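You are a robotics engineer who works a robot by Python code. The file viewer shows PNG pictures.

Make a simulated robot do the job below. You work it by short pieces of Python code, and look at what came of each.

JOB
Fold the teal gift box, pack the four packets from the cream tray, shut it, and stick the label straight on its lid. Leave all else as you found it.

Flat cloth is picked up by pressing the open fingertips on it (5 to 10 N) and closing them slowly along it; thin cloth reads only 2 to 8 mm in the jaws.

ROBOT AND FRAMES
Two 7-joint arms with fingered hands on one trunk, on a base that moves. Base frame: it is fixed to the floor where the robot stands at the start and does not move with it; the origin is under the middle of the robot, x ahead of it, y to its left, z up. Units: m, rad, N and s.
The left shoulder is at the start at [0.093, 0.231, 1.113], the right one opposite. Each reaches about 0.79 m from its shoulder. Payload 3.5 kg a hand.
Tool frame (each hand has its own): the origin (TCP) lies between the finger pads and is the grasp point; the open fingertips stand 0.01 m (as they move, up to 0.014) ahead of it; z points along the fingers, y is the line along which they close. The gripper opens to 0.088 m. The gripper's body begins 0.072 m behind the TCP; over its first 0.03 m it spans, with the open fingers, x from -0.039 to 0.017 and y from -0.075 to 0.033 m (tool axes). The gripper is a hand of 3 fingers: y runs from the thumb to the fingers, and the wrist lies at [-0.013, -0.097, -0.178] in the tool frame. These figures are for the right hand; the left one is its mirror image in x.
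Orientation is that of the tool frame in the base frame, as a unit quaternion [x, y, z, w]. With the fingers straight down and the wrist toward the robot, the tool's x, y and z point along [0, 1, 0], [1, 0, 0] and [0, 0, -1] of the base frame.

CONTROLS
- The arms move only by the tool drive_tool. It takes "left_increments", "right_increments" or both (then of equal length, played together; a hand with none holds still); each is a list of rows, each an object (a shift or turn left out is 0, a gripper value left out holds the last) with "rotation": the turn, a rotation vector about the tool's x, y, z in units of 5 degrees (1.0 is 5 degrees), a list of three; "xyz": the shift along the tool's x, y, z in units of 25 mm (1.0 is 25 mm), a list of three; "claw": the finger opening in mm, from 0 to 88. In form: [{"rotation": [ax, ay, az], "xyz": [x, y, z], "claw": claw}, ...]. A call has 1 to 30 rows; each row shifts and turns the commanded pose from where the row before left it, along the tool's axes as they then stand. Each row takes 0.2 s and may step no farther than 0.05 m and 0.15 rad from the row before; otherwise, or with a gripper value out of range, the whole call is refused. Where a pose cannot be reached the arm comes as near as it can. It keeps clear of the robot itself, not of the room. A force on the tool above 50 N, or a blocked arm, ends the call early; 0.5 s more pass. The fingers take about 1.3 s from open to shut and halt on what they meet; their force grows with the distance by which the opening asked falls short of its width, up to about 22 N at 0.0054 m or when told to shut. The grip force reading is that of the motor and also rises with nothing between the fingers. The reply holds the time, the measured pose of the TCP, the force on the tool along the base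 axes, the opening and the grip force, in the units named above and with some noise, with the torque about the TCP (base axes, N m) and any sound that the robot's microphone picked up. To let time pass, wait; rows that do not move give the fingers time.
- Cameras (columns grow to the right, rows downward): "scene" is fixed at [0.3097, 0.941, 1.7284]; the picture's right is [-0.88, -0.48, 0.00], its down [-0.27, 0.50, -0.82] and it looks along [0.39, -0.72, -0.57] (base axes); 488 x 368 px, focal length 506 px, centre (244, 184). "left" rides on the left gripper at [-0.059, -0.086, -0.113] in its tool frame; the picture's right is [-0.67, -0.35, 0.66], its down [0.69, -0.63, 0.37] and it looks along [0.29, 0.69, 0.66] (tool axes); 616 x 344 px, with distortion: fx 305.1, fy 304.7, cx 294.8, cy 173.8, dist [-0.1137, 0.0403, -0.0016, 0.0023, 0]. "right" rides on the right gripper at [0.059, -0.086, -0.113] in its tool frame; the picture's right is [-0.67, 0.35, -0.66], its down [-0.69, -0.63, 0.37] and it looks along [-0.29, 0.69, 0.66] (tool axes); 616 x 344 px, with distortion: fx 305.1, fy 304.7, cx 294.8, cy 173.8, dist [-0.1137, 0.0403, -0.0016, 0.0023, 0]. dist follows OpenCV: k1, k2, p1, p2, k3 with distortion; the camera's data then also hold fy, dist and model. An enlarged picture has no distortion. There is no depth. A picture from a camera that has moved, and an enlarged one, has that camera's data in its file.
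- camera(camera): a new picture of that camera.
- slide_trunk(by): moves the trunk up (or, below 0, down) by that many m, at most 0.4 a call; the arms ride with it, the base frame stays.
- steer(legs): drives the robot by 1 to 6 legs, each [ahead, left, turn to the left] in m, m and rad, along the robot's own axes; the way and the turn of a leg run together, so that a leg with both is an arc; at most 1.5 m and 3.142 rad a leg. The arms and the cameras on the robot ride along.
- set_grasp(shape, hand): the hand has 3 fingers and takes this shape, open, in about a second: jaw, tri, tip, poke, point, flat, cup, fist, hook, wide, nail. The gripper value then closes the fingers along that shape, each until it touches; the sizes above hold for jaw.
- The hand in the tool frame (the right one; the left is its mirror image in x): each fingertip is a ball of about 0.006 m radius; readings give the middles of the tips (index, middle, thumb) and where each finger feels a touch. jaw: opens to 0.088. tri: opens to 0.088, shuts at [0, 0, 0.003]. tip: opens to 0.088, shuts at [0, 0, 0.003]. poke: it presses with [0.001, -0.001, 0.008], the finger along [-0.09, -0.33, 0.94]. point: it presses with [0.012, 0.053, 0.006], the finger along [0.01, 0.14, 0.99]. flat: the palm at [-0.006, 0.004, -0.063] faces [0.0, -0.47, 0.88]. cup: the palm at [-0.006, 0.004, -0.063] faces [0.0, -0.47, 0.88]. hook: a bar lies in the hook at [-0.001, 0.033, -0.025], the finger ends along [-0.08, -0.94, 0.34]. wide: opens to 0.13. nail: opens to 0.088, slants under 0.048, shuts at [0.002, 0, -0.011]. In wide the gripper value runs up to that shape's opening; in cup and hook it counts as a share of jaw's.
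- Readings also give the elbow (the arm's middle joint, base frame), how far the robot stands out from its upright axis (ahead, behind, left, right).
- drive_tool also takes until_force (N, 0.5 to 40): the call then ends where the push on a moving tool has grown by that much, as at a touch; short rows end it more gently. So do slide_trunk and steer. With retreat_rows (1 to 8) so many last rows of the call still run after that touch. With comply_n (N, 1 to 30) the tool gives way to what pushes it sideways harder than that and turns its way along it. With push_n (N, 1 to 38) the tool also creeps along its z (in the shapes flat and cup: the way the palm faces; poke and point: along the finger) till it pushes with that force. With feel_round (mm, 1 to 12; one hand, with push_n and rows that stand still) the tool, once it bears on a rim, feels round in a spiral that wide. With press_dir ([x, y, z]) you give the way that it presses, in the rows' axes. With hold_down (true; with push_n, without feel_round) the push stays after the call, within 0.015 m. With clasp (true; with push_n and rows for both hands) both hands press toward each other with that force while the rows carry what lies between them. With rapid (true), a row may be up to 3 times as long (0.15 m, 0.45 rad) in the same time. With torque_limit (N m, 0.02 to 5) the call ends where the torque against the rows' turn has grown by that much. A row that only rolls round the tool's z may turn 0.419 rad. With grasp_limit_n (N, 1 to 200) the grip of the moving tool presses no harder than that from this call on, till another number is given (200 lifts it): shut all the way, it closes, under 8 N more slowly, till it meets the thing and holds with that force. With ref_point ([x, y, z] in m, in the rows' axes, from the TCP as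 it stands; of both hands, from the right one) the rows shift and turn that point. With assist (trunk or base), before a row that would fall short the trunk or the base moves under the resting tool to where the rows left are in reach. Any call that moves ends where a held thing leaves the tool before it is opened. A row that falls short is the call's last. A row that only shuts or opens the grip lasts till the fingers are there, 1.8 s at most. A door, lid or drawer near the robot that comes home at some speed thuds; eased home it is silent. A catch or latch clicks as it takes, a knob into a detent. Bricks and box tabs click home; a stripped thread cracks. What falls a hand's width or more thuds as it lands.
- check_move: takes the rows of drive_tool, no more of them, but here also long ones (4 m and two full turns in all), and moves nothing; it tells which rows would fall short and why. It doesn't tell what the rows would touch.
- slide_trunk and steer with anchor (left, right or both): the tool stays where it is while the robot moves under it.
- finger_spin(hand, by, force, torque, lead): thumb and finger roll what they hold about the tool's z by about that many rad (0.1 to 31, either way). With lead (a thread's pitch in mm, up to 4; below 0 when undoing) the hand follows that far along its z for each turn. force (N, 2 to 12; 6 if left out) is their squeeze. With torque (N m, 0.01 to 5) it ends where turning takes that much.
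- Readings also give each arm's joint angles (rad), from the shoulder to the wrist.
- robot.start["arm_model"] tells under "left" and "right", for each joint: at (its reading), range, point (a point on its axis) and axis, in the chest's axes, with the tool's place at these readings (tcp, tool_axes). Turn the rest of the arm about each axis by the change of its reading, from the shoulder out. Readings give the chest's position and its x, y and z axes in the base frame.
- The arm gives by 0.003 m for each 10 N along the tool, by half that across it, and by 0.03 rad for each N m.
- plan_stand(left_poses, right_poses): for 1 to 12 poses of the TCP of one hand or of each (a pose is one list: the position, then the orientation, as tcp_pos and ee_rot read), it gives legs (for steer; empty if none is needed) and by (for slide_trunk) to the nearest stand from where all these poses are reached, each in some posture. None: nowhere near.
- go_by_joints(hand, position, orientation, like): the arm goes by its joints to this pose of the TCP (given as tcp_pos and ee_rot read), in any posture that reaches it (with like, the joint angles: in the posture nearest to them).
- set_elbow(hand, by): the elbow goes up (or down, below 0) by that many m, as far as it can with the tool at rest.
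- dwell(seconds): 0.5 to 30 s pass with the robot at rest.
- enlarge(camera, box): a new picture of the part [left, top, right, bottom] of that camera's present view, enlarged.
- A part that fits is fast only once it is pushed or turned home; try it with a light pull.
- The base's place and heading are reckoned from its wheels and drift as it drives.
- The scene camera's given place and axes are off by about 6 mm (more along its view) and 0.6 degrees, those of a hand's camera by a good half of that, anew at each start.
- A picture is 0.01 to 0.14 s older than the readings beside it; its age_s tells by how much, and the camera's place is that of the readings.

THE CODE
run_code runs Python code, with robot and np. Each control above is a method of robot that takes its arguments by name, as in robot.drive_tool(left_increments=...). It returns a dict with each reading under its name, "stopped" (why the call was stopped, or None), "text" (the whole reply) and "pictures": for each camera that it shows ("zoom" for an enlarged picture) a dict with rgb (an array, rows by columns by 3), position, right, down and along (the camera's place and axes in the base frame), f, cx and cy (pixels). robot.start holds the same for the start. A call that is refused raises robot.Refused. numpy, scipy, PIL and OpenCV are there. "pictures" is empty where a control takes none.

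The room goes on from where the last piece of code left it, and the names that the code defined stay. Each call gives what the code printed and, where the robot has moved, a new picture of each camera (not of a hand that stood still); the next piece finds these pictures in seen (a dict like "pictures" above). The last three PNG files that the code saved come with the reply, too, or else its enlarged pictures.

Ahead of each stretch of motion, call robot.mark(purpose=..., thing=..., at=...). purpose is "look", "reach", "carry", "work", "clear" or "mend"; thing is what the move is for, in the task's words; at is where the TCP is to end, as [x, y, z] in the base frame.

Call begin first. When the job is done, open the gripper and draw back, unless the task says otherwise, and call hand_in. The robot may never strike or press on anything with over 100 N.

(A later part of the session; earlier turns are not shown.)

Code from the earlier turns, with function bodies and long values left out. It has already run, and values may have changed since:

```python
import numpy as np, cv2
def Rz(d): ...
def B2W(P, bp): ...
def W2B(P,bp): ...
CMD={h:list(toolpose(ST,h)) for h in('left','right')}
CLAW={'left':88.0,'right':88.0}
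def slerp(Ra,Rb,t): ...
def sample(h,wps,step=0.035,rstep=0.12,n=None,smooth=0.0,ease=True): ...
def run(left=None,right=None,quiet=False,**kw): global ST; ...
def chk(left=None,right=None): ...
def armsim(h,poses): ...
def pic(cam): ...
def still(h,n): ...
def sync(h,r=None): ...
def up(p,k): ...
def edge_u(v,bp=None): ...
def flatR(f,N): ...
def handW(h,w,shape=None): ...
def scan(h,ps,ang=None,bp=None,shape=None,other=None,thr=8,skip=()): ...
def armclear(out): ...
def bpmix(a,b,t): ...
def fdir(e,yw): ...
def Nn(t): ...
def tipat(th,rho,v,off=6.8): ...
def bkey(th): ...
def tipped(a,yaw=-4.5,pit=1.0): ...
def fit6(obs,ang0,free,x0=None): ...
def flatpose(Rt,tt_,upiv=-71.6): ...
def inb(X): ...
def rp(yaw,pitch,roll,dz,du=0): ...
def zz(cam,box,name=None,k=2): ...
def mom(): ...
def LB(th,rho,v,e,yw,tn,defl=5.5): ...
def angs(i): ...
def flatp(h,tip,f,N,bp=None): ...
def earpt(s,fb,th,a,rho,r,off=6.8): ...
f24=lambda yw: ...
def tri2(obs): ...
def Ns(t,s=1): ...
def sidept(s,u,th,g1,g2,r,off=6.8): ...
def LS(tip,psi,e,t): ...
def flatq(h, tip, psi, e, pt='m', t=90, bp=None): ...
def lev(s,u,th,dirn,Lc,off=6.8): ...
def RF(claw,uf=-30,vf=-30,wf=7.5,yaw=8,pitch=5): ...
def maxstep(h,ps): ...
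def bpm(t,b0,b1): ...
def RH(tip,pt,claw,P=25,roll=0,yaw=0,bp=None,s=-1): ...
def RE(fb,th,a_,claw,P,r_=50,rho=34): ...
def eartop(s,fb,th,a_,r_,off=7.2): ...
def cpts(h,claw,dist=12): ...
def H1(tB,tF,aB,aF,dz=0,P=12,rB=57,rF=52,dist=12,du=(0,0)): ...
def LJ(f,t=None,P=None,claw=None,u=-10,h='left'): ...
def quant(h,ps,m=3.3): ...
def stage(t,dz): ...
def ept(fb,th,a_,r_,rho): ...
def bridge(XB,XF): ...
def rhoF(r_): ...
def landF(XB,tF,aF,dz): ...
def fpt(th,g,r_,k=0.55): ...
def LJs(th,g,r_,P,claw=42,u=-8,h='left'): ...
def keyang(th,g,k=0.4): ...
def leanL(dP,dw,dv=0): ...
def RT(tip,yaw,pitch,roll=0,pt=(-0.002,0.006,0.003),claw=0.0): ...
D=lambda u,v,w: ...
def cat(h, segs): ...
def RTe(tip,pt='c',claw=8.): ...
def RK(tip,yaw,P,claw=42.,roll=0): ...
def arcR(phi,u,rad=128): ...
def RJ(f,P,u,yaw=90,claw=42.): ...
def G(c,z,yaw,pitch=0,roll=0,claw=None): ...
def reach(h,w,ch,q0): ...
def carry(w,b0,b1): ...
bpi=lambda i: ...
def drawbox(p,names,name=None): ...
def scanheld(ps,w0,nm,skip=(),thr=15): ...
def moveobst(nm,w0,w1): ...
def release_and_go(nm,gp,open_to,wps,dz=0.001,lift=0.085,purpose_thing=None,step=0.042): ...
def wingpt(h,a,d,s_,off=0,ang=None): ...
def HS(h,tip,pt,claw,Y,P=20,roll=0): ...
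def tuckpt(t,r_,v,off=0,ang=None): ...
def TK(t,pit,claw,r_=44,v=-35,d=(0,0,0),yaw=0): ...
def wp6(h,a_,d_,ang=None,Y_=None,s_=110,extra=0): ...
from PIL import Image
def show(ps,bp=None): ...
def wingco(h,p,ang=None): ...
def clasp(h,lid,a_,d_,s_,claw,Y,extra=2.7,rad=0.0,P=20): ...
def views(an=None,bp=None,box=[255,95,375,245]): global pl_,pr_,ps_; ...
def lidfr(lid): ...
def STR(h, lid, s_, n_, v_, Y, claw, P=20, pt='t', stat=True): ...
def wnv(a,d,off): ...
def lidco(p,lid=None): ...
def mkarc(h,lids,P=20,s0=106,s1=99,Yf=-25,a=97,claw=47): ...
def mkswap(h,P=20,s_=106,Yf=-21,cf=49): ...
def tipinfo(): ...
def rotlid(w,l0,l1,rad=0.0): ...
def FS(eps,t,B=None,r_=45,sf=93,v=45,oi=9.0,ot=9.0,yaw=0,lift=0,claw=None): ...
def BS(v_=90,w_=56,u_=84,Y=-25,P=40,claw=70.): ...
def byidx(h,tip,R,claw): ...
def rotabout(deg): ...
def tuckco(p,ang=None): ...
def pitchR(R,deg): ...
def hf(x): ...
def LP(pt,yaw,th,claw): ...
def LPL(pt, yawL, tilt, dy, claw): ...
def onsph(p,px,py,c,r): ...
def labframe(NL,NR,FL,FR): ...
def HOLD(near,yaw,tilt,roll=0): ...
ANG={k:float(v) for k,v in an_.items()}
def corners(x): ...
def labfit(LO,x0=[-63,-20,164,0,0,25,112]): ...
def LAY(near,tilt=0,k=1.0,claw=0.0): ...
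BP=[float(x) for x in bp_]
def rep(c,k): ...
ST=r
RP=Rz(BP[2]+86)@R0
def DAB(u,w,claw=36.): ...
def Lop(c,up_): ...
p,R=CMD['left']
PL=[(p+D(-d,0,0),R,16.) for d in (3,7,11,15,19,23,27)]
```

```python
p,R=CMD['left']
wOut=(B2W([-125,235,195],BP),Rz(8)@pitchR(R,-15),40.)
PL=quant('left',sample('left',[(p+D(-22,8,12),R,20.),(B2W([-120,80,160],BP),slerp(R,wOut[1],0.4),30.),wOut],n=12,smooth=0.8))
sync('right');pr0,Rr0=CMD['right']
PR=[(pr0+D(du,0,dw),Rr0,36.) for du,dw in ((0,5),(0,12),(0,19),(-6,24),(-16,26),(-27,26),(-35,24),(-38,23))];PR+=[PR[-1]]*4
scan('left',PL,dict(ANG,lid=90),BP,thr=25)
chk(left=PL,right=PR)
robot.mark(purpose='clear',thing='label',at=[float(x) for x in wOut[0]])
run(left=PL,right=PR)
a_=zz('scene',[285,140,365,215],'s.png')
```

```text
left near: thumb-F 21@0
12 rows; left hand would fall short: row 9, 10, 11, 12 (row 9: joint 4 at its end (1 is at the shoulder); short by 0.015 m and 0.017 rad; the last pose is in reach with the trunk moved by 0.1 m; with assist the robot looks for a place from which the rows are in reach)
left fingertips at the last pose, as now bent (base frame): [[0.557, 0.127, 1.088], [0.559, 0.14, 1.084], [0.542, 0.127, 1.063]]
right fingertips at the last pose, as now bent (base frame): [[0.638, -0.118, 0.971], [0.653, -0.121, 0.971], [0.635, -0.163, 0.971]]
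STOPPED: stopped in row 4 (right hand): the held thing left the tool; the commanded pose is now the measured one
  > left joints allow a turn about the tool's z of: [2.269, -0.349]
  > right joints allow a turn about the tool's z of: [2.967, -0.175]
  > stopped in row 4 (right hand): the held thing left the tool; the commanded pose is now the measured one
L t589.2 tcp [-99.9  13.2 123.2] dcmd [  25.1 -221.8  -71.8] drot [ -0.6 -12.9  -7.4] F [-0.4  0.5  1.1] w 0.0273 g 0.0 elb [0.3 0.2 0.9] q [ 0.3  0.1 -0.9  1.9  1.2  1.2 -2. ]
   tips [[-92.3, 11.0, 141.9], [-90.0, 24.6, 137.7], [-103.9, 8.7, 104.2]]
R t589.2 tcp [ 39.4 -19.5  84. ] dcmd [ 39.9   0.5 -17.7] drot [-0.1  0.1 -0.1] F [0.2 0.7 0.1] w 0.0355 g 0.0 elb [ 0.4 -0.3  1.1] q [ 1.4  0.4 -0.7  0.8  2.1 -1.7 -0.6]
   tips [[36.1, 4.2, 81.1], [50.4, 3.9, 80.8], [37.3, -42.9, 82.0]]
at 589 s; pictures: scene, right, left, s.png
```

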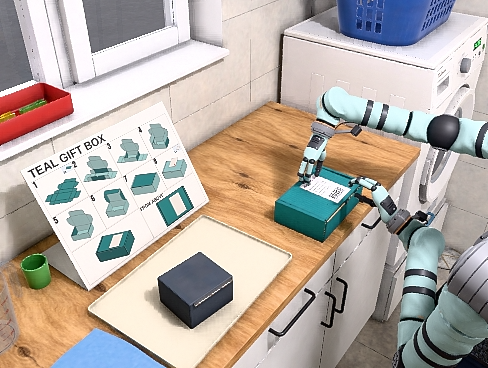

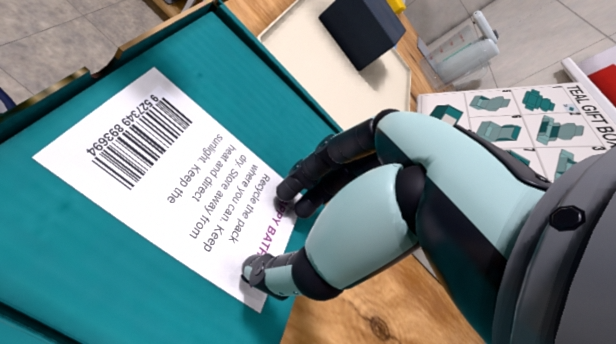

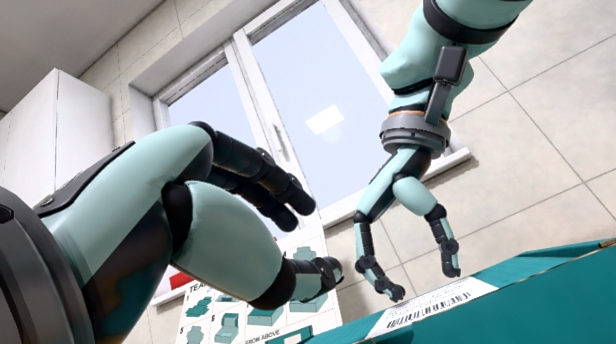

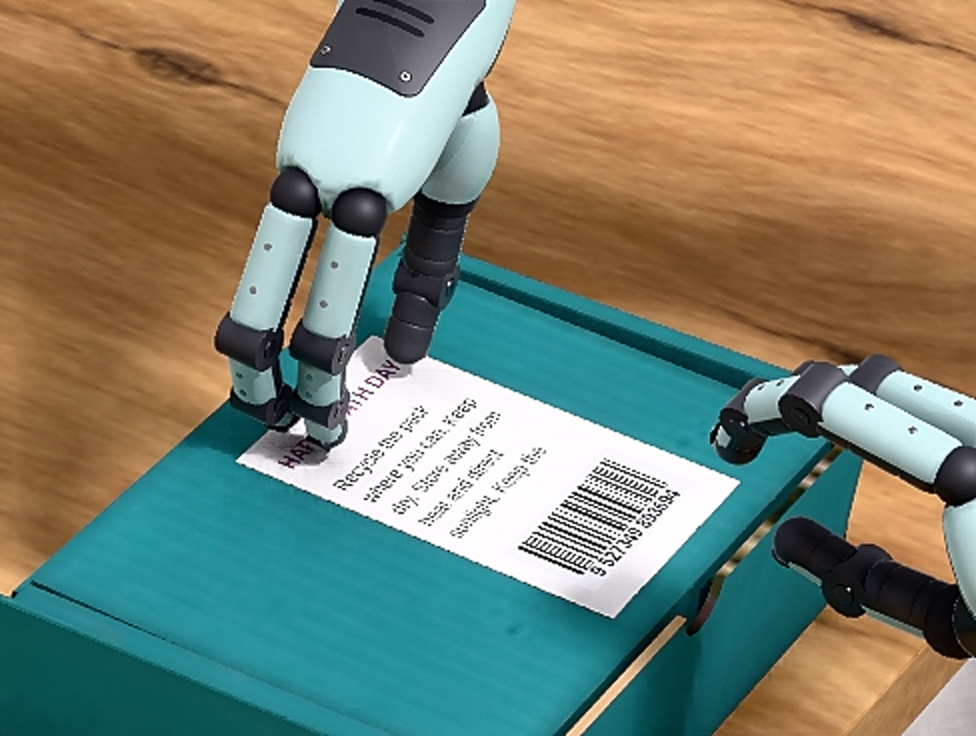

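```python
sync('left');sync('right');CLAW['left']=27.;CLAW['right']=36.
p,R=CMD['left']
wOut=(B2W([-65,240,200],BP),Rz(-5)@pitchR(R,-18),45.)
PL=quant('left',sample('left',[(B2W([-100,110,165],BP),slerp(R,wOut[1],0.45),35.),wOut],n=12,smooth=0.8))
PR=[DAB(34,88),DAB(20,90),DAB(6,88),DAB(-1,83),DAB(-1,78.5),DAB(-1,74.5),DAB(-1,71.5)]+[DAB(-1,69.8)]*6+[DAB(-1,77,40.),DAB(-3,85,40.),DAB(-16,88,40.),DAB(-32,86,40.),DAB(-40,81,40.),DAB(-40,76.5,40.),DAB(-40,72.5,40.),DAB(-40,69.5,40.)]+[DAB(-40,68,40.)]*6
PL+=[PL[-1]]*(len(PR)-len(PL))
scan('left',PL[:12],dict(ANG,lid=90),BP,thr=40)
for i in (0,3,6): scan('left',[PL[i]],other=handW('right',PR[i]),thr=40)
r=chk(left=PL,right=PR)
```

```text
left near: none
left near: none
left near: none
left near: none
27 rows; left hand would fall short: row 8, 9, 10, 11, 12 (row 8: the arm would meet the robot's body; short by 0.007 m and 0.017 rad; the last pose is in reach with the trunk moved by 0.05 m; with assist the robot looks for a place from which the rows are in reach)
left fingertips at the last pose, as now bent (base frame): [[0.619, 0.123, 1.096], [0.623, 0.136, 1.092], [0.596, 0.126, 1.064]]
right fingertips at the last pose, as now bent (base frame): [[0.598, -0.109, 0.945], [0.613, -0.112, 0.945], [0.594, -0.157, 0.946]]
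at 589 s; pictures: scene
```

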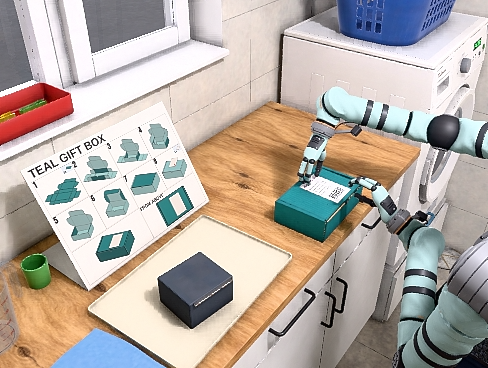

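```python
cands={}
for nm,(pos,yw,pt) in {'a':([-55,260,165],-12,0),'b':([-35,250,160],-20,-8),'c':([-80,260,150],-15,0),'d':([-60,300,150],-15,5)}.items():
    wOut=(B2W(pos,BP),Rz(yw)@pitchR(R,pt),45.)
    PL=quant('left',sample('left',[(B2W([-92,115,145],BP),slerp(R,wOut[1],0.45),35.),wOut],n=13,smooth=0.8))
    cands[nm]=PL;print(nm);chk(left=PL);scan('left',PL,dict(ANG,lid=90),BP,thr=45)
```

```text
a
13 rows; every row is in reach
left fingertips at the last pose, as now bent (base frame): [[0.626, 0.142, 1.064], [0.632, 0.154, 1.061], [0.614, 0.144, 1.027]]
left near: thumb-F 40@0
b
13 rows; every row is in reach
left fingertips at the last pose, as now bent (base frame): [[0.646, 0.127, 1.059], [0.654, 0.138, 1.055], [0.63, 0.133, 1.023]]
left near: thumb-F 40@0
c
13 rows; every row is in reach
left fingertips at the last pose, as now bent (base frame): [[0.601, 0.145, 1.049], [0.608, 0.156, 1.046], [0.59, 0.147, 1.012]]
left near: thumb-F 40@0
d
13 rows; every row is in reach
left fingertips at the last pose, as now bent (base frame): [[0.625, 0.183, 1.05], [0.632, 0.194, 1.047], [0.616, 0.184, 1.012]]
left near: thumb-F 40@0
at 589 s; pictures: scene
```

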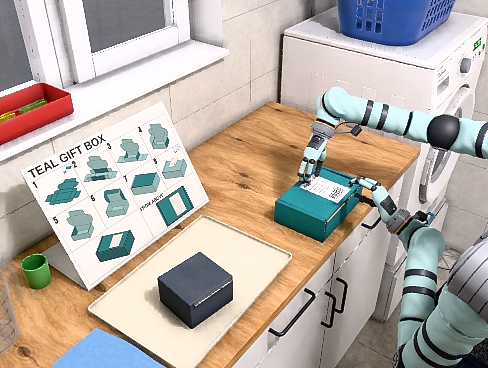

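```python
PL=cands['c'];PL=PL+[PL[-1]]*(len(PR)-len(PL))
chk(left=PL,right=PR)
robot.mark(purpose='work',thing='label',at=[float(x) for x in PR[-1][0]])
run(left=PL,right=PR)
a_=zz('scene',[265,140,375,245],'s.png')
```

```text
27 rows; every row is in reach
left fingertips at the last pose, as now bent (base frame): [[0.601, 0.145, 1.049], [0.608, 0.156, 1.046], [0.59, 0.147, 1.012]]
right fingertips at the last pose, as now bent (base frame): [[0.598, -0.109, 0.945], [0.613, -0.112, 0.945], [0.594, -0.157, 0.946]]
  > left_mean force: [-0.16, 0.05, -0.02]
  > right_mean force: [-0.11, -0.55, 21.11]
  > right_touch: [[0.0082, 0.0274, 0.01], [-0.0122, 0.0247, 0.0084], [0.0028, -0.0298, 0.0086]]
  > left joints allow a turn about the tool's z of: [2.094, -0.698]
  > right joints allow a turn about the tool's z of: [2.967, -1.222]
L t595.7 tcp [-81.6 262.  150.2] dcmd [-1.6  2.   0.2] drot [-0.  -0.1 -0.2] F [-0.1  0.4 -0.6] w 0.0442 g 0.1 elb [0.3 0.5 1. ] q [ 0.1  1.2 -0.5  2.4  1.6  1.  -1.2]
   tips [[-72.4, 258.4, 177.6], [-65.4, 272.6, 174.6], [-89.1, 259.8, 121.9]]
R t595.7 tcp [-41.9 -17.   76.4] dcmd [-1.9  2.5  8.4] drot [ 0.4 -0.4  0. ] F [-1.4 -1.5 20.1] w 0.0402 g 0.1 elb [ 0.3 -0.4  1.1] q [ 1.2  0.6 -0.7  1.4  2.1 -1.7 -0.3]
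   tips [[-45.5, 9.8, 73.4], [-31.3, 8.1, 73.9], [-43.6, -44.4, 73.4]]
at 596 s; pictures: scene, right, left, s.png
```

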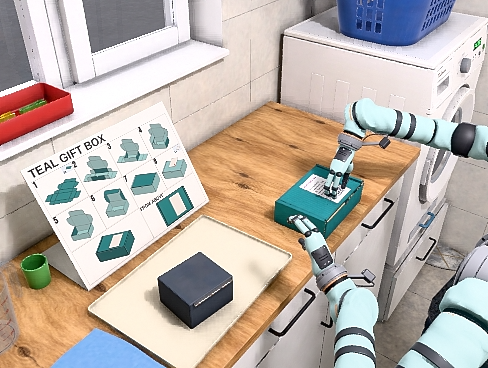

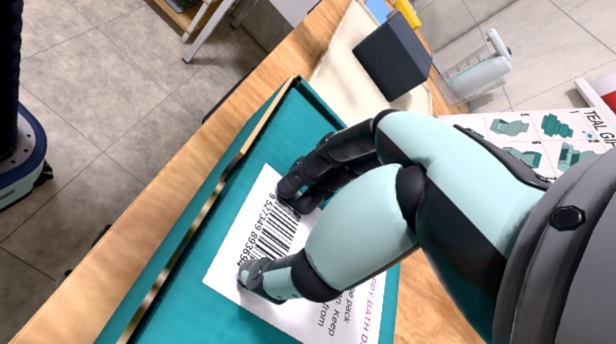

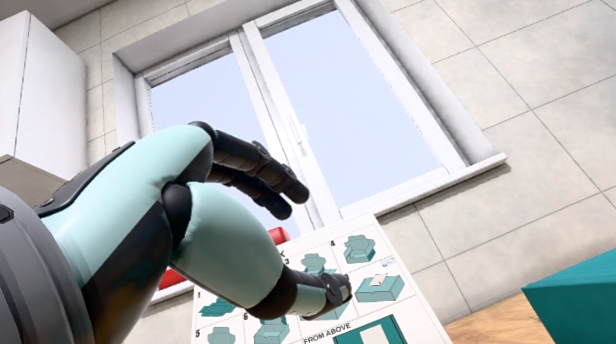

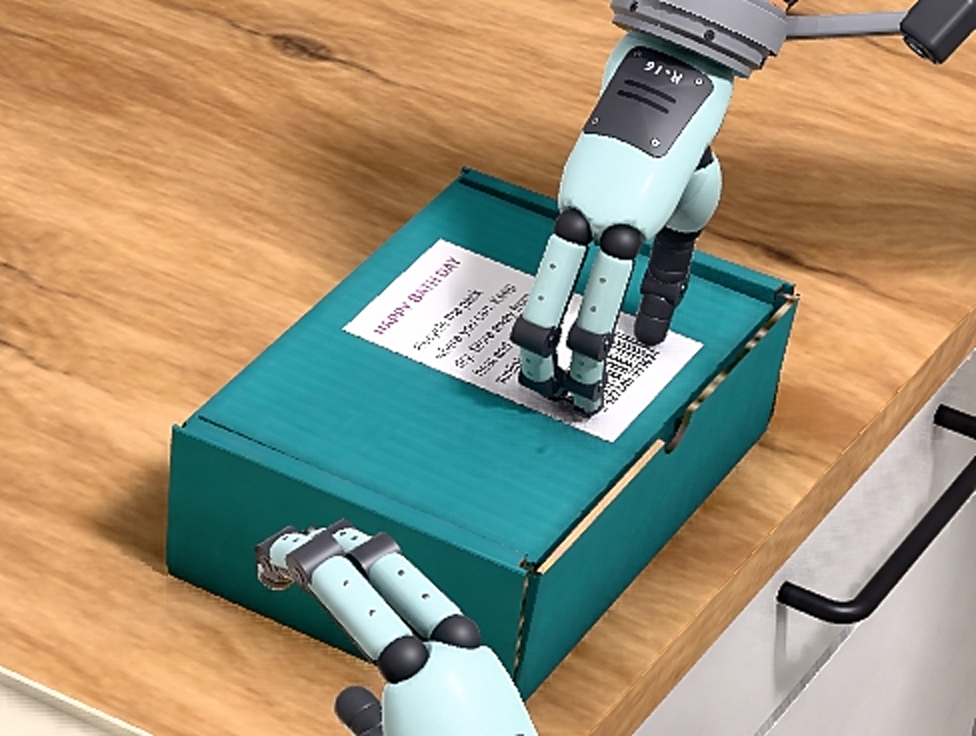

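```python
wO=(B2W([-5,-230,185],BP),Rz(-10)@RP,80.)
PR=[DAB(-40,75,40.),DAB(-40,84,44.),DAB(-40,97,48.)]
sv=list(CMD['right']);CMD['right']=[PR[-1][0],PR[-1][1]];cl=CLAW['right'];CLAW['right']=48.
PR+=quant('right',sample('right',[(B2W([-32,-70,140],BP),slerp(RP,wO[1],0.3),60.),wO],n=10,smooth=0.8))
CMD['right']=sv;CLAW['right']=cl
r=chk(right=PR);armclear(armsim('right',PR))
robot.mark(purpose='clear',thing='teal gift box',at=[float(x) for x in wO[0]])
run(right=PR)
a_=zz('scene',[265,150,375,245],'s.png')
c_=up(pic('right'),2);Image.fromarray(c_['rgb']).save('r.png')
```

```text
13 rows; every row is in reach
right fingertips at the last pose, as now bent (base frame): [[0.609, -0.321, 1.062], [0.623, -0.326, 1.062], [0.595, -0.372, 1.063]]
right max err 0.000 end q [ 1.4  0.9 -0.6  1.   2.5 -2.  -0.4] elbow [ 0.3 -0.4  1.1] dryer 0.208
  arm clearance {}
  > right joints allow a turn about the tool's z of: [3.316, -0.524]
R t599.6 tcp [  -4.2 -230.9  184.4] dcmd [ 0.8 -0.9 -0.6] drot [ 0.1 -0.1 -0.1] F [0.3 0.8 0. ] w 0.0795 g 0.1 elb [ 0.3 -0.4  1.1] q [ 1.4  0.9 -0.6  1.   2.5 -2.  -0.4]
   tips [[2.0, -184.7, 181.7], [15.9, -188.4, 180.7], [-15.2, -276.3, 182.6]]
at 600 s; pictures: scene, right, s.png, r.png
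```

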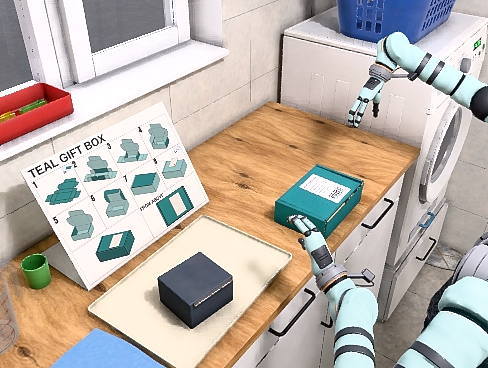

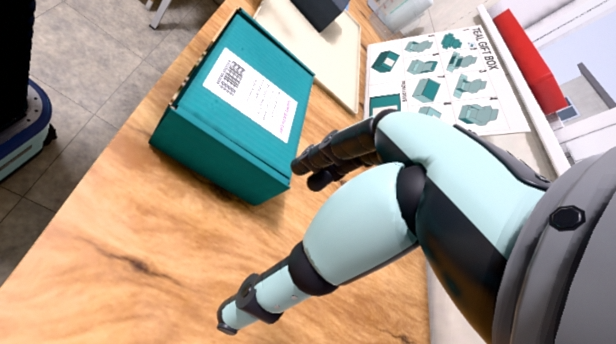

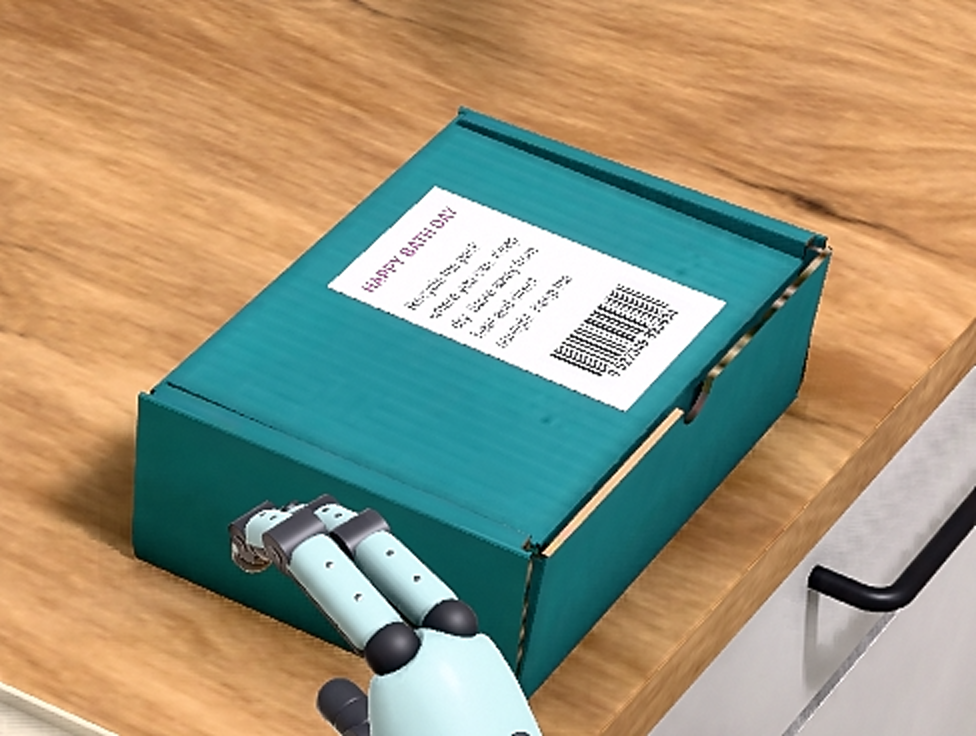

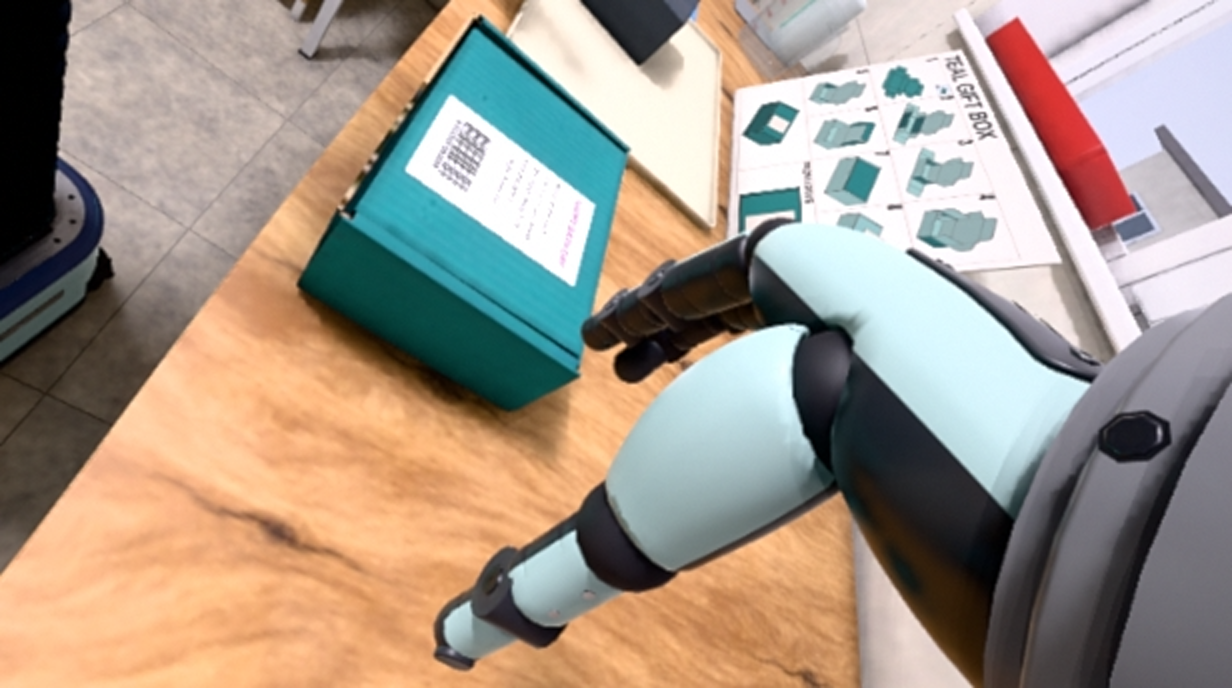

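```python
r=robot.dwell(seconds=2.0);ST=r
a2=zz('scene',[265,150,375,245],'s.png')
print('change in box picture',np.abs(cv2.GaussianBlur(a2['rgb'],(9,9),0).astype(int)-cv2.GaussianBlur(a_['rgb'],(9,9),0).astype(int)).mean())
C={}
for n,o in (('FL',[(a_,328,287),(c_,595,204)]),('FR',[(a_,434,186),(c_,573,287)]),('NR',[(a_,727,301),(c_,405,169)]),('NL',[(a_,626,410),(c_,451,95)])):
    X,rr=tri2(o);C[n]=W2B(X,BP);print(n,C[n],rr)
ax=(C['FL']+C['FR']-C['NL']-C['NR'])/2;print('centre',sum(C.values())/4,'heading',np.degrees(np.arctan2(ax[1],ax[0])),'edge',edge_u(-109),edge_u(109))
s0=robot.start['pictures']['scene']['rgb'];s1=pic('scene')['rgb']
Image.fromarray(cv2.resize(np.hstack([s0,s1]),None,fx=1.6,fy=1.6,interpolation=cv2.INTER_CUBIC)).save('cmp.png')
d=np.abs(cv2.GaussianBlur(s0,(3,3),0).astype(int)-cv2.GaussianBlur(s1,(3,3),0).astype(int)).max(2)
Image.fromarray(cv2.resize(np.clip(d*3,0,255).astype(np.uint8),None,fx=2,fy=2)).save('diff.png')
```

```text
change in box picture 0.5343084573235923
FL [54.  19.5 69.9] [-0. -0. -0. -0.]
FR [ 55.1 -57.5  69.5] [0.3 0.3 0.5 0.1]
NR [-59.7 -58.6  66.4] [-0. -0. -0. -0.]
NL [-59.9  17.4  65.7] [-0. -0. -0. -0.]
centre [ -2.7 -19.8  67.9] heading 0.7904154586412442 edge -102.78704810815825 -98.30064375319895
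at 602 s; pictures: scene, s.png, cmp.png, diff.png
```

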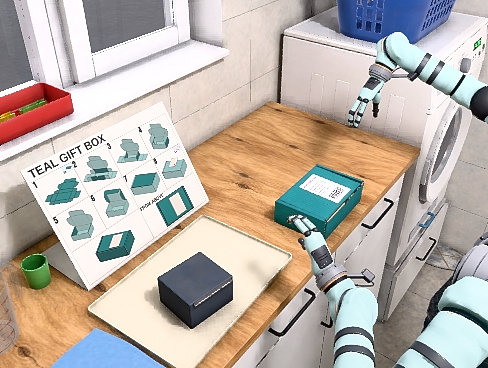

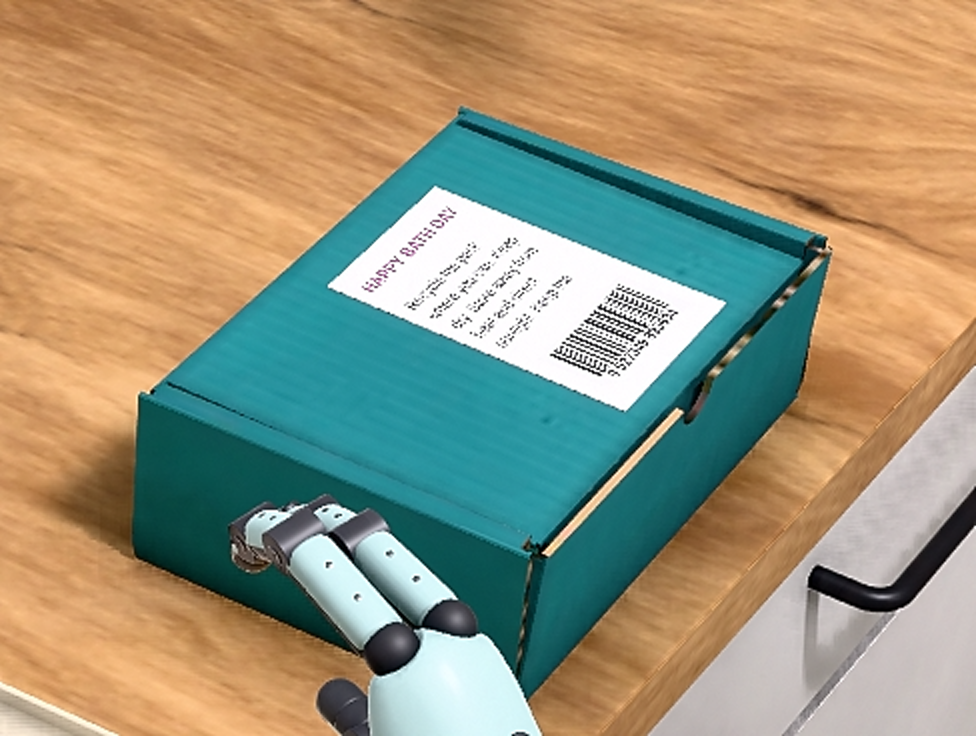

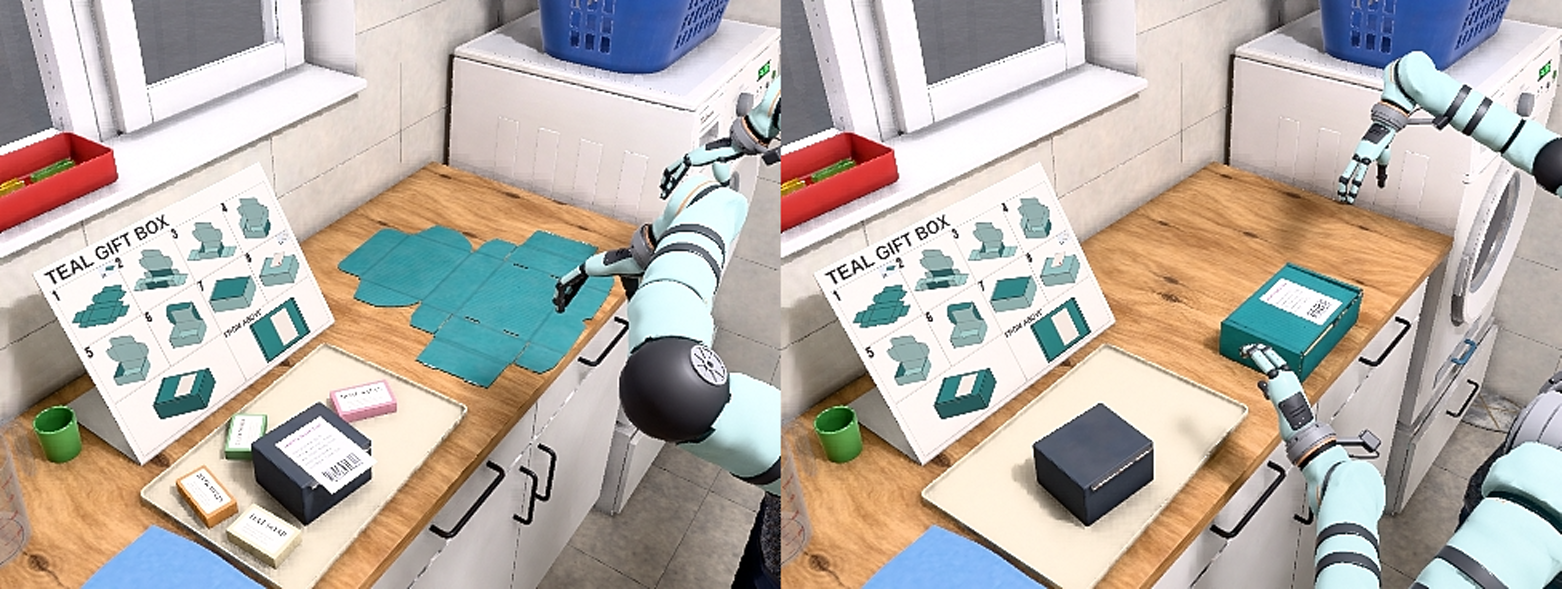

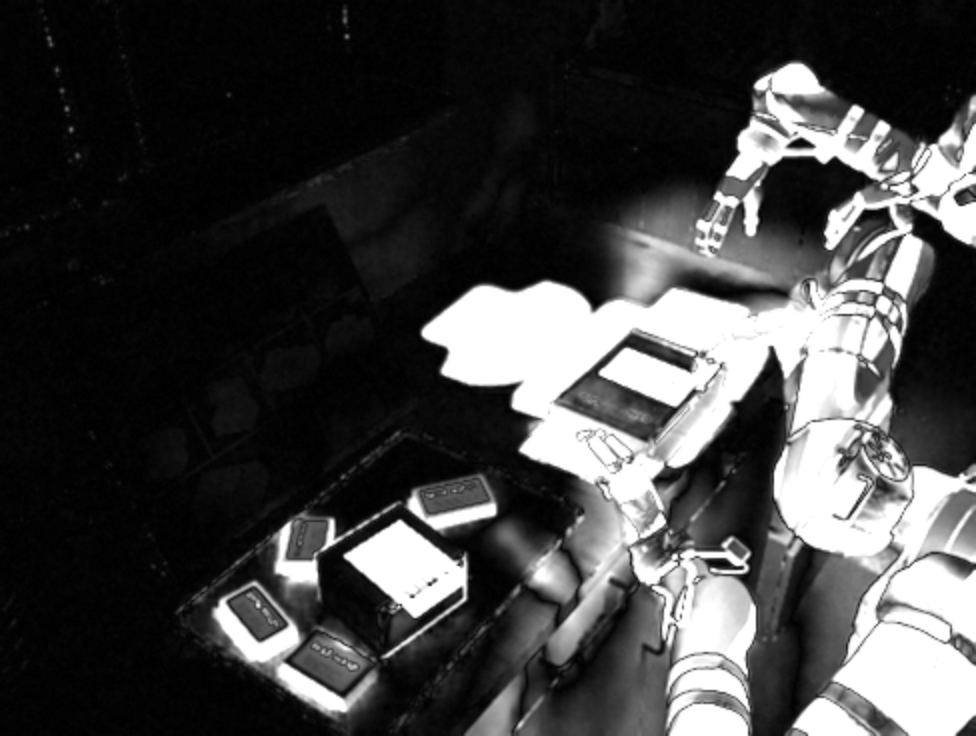

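Request:
hand_in()

```text
Handed in.
```

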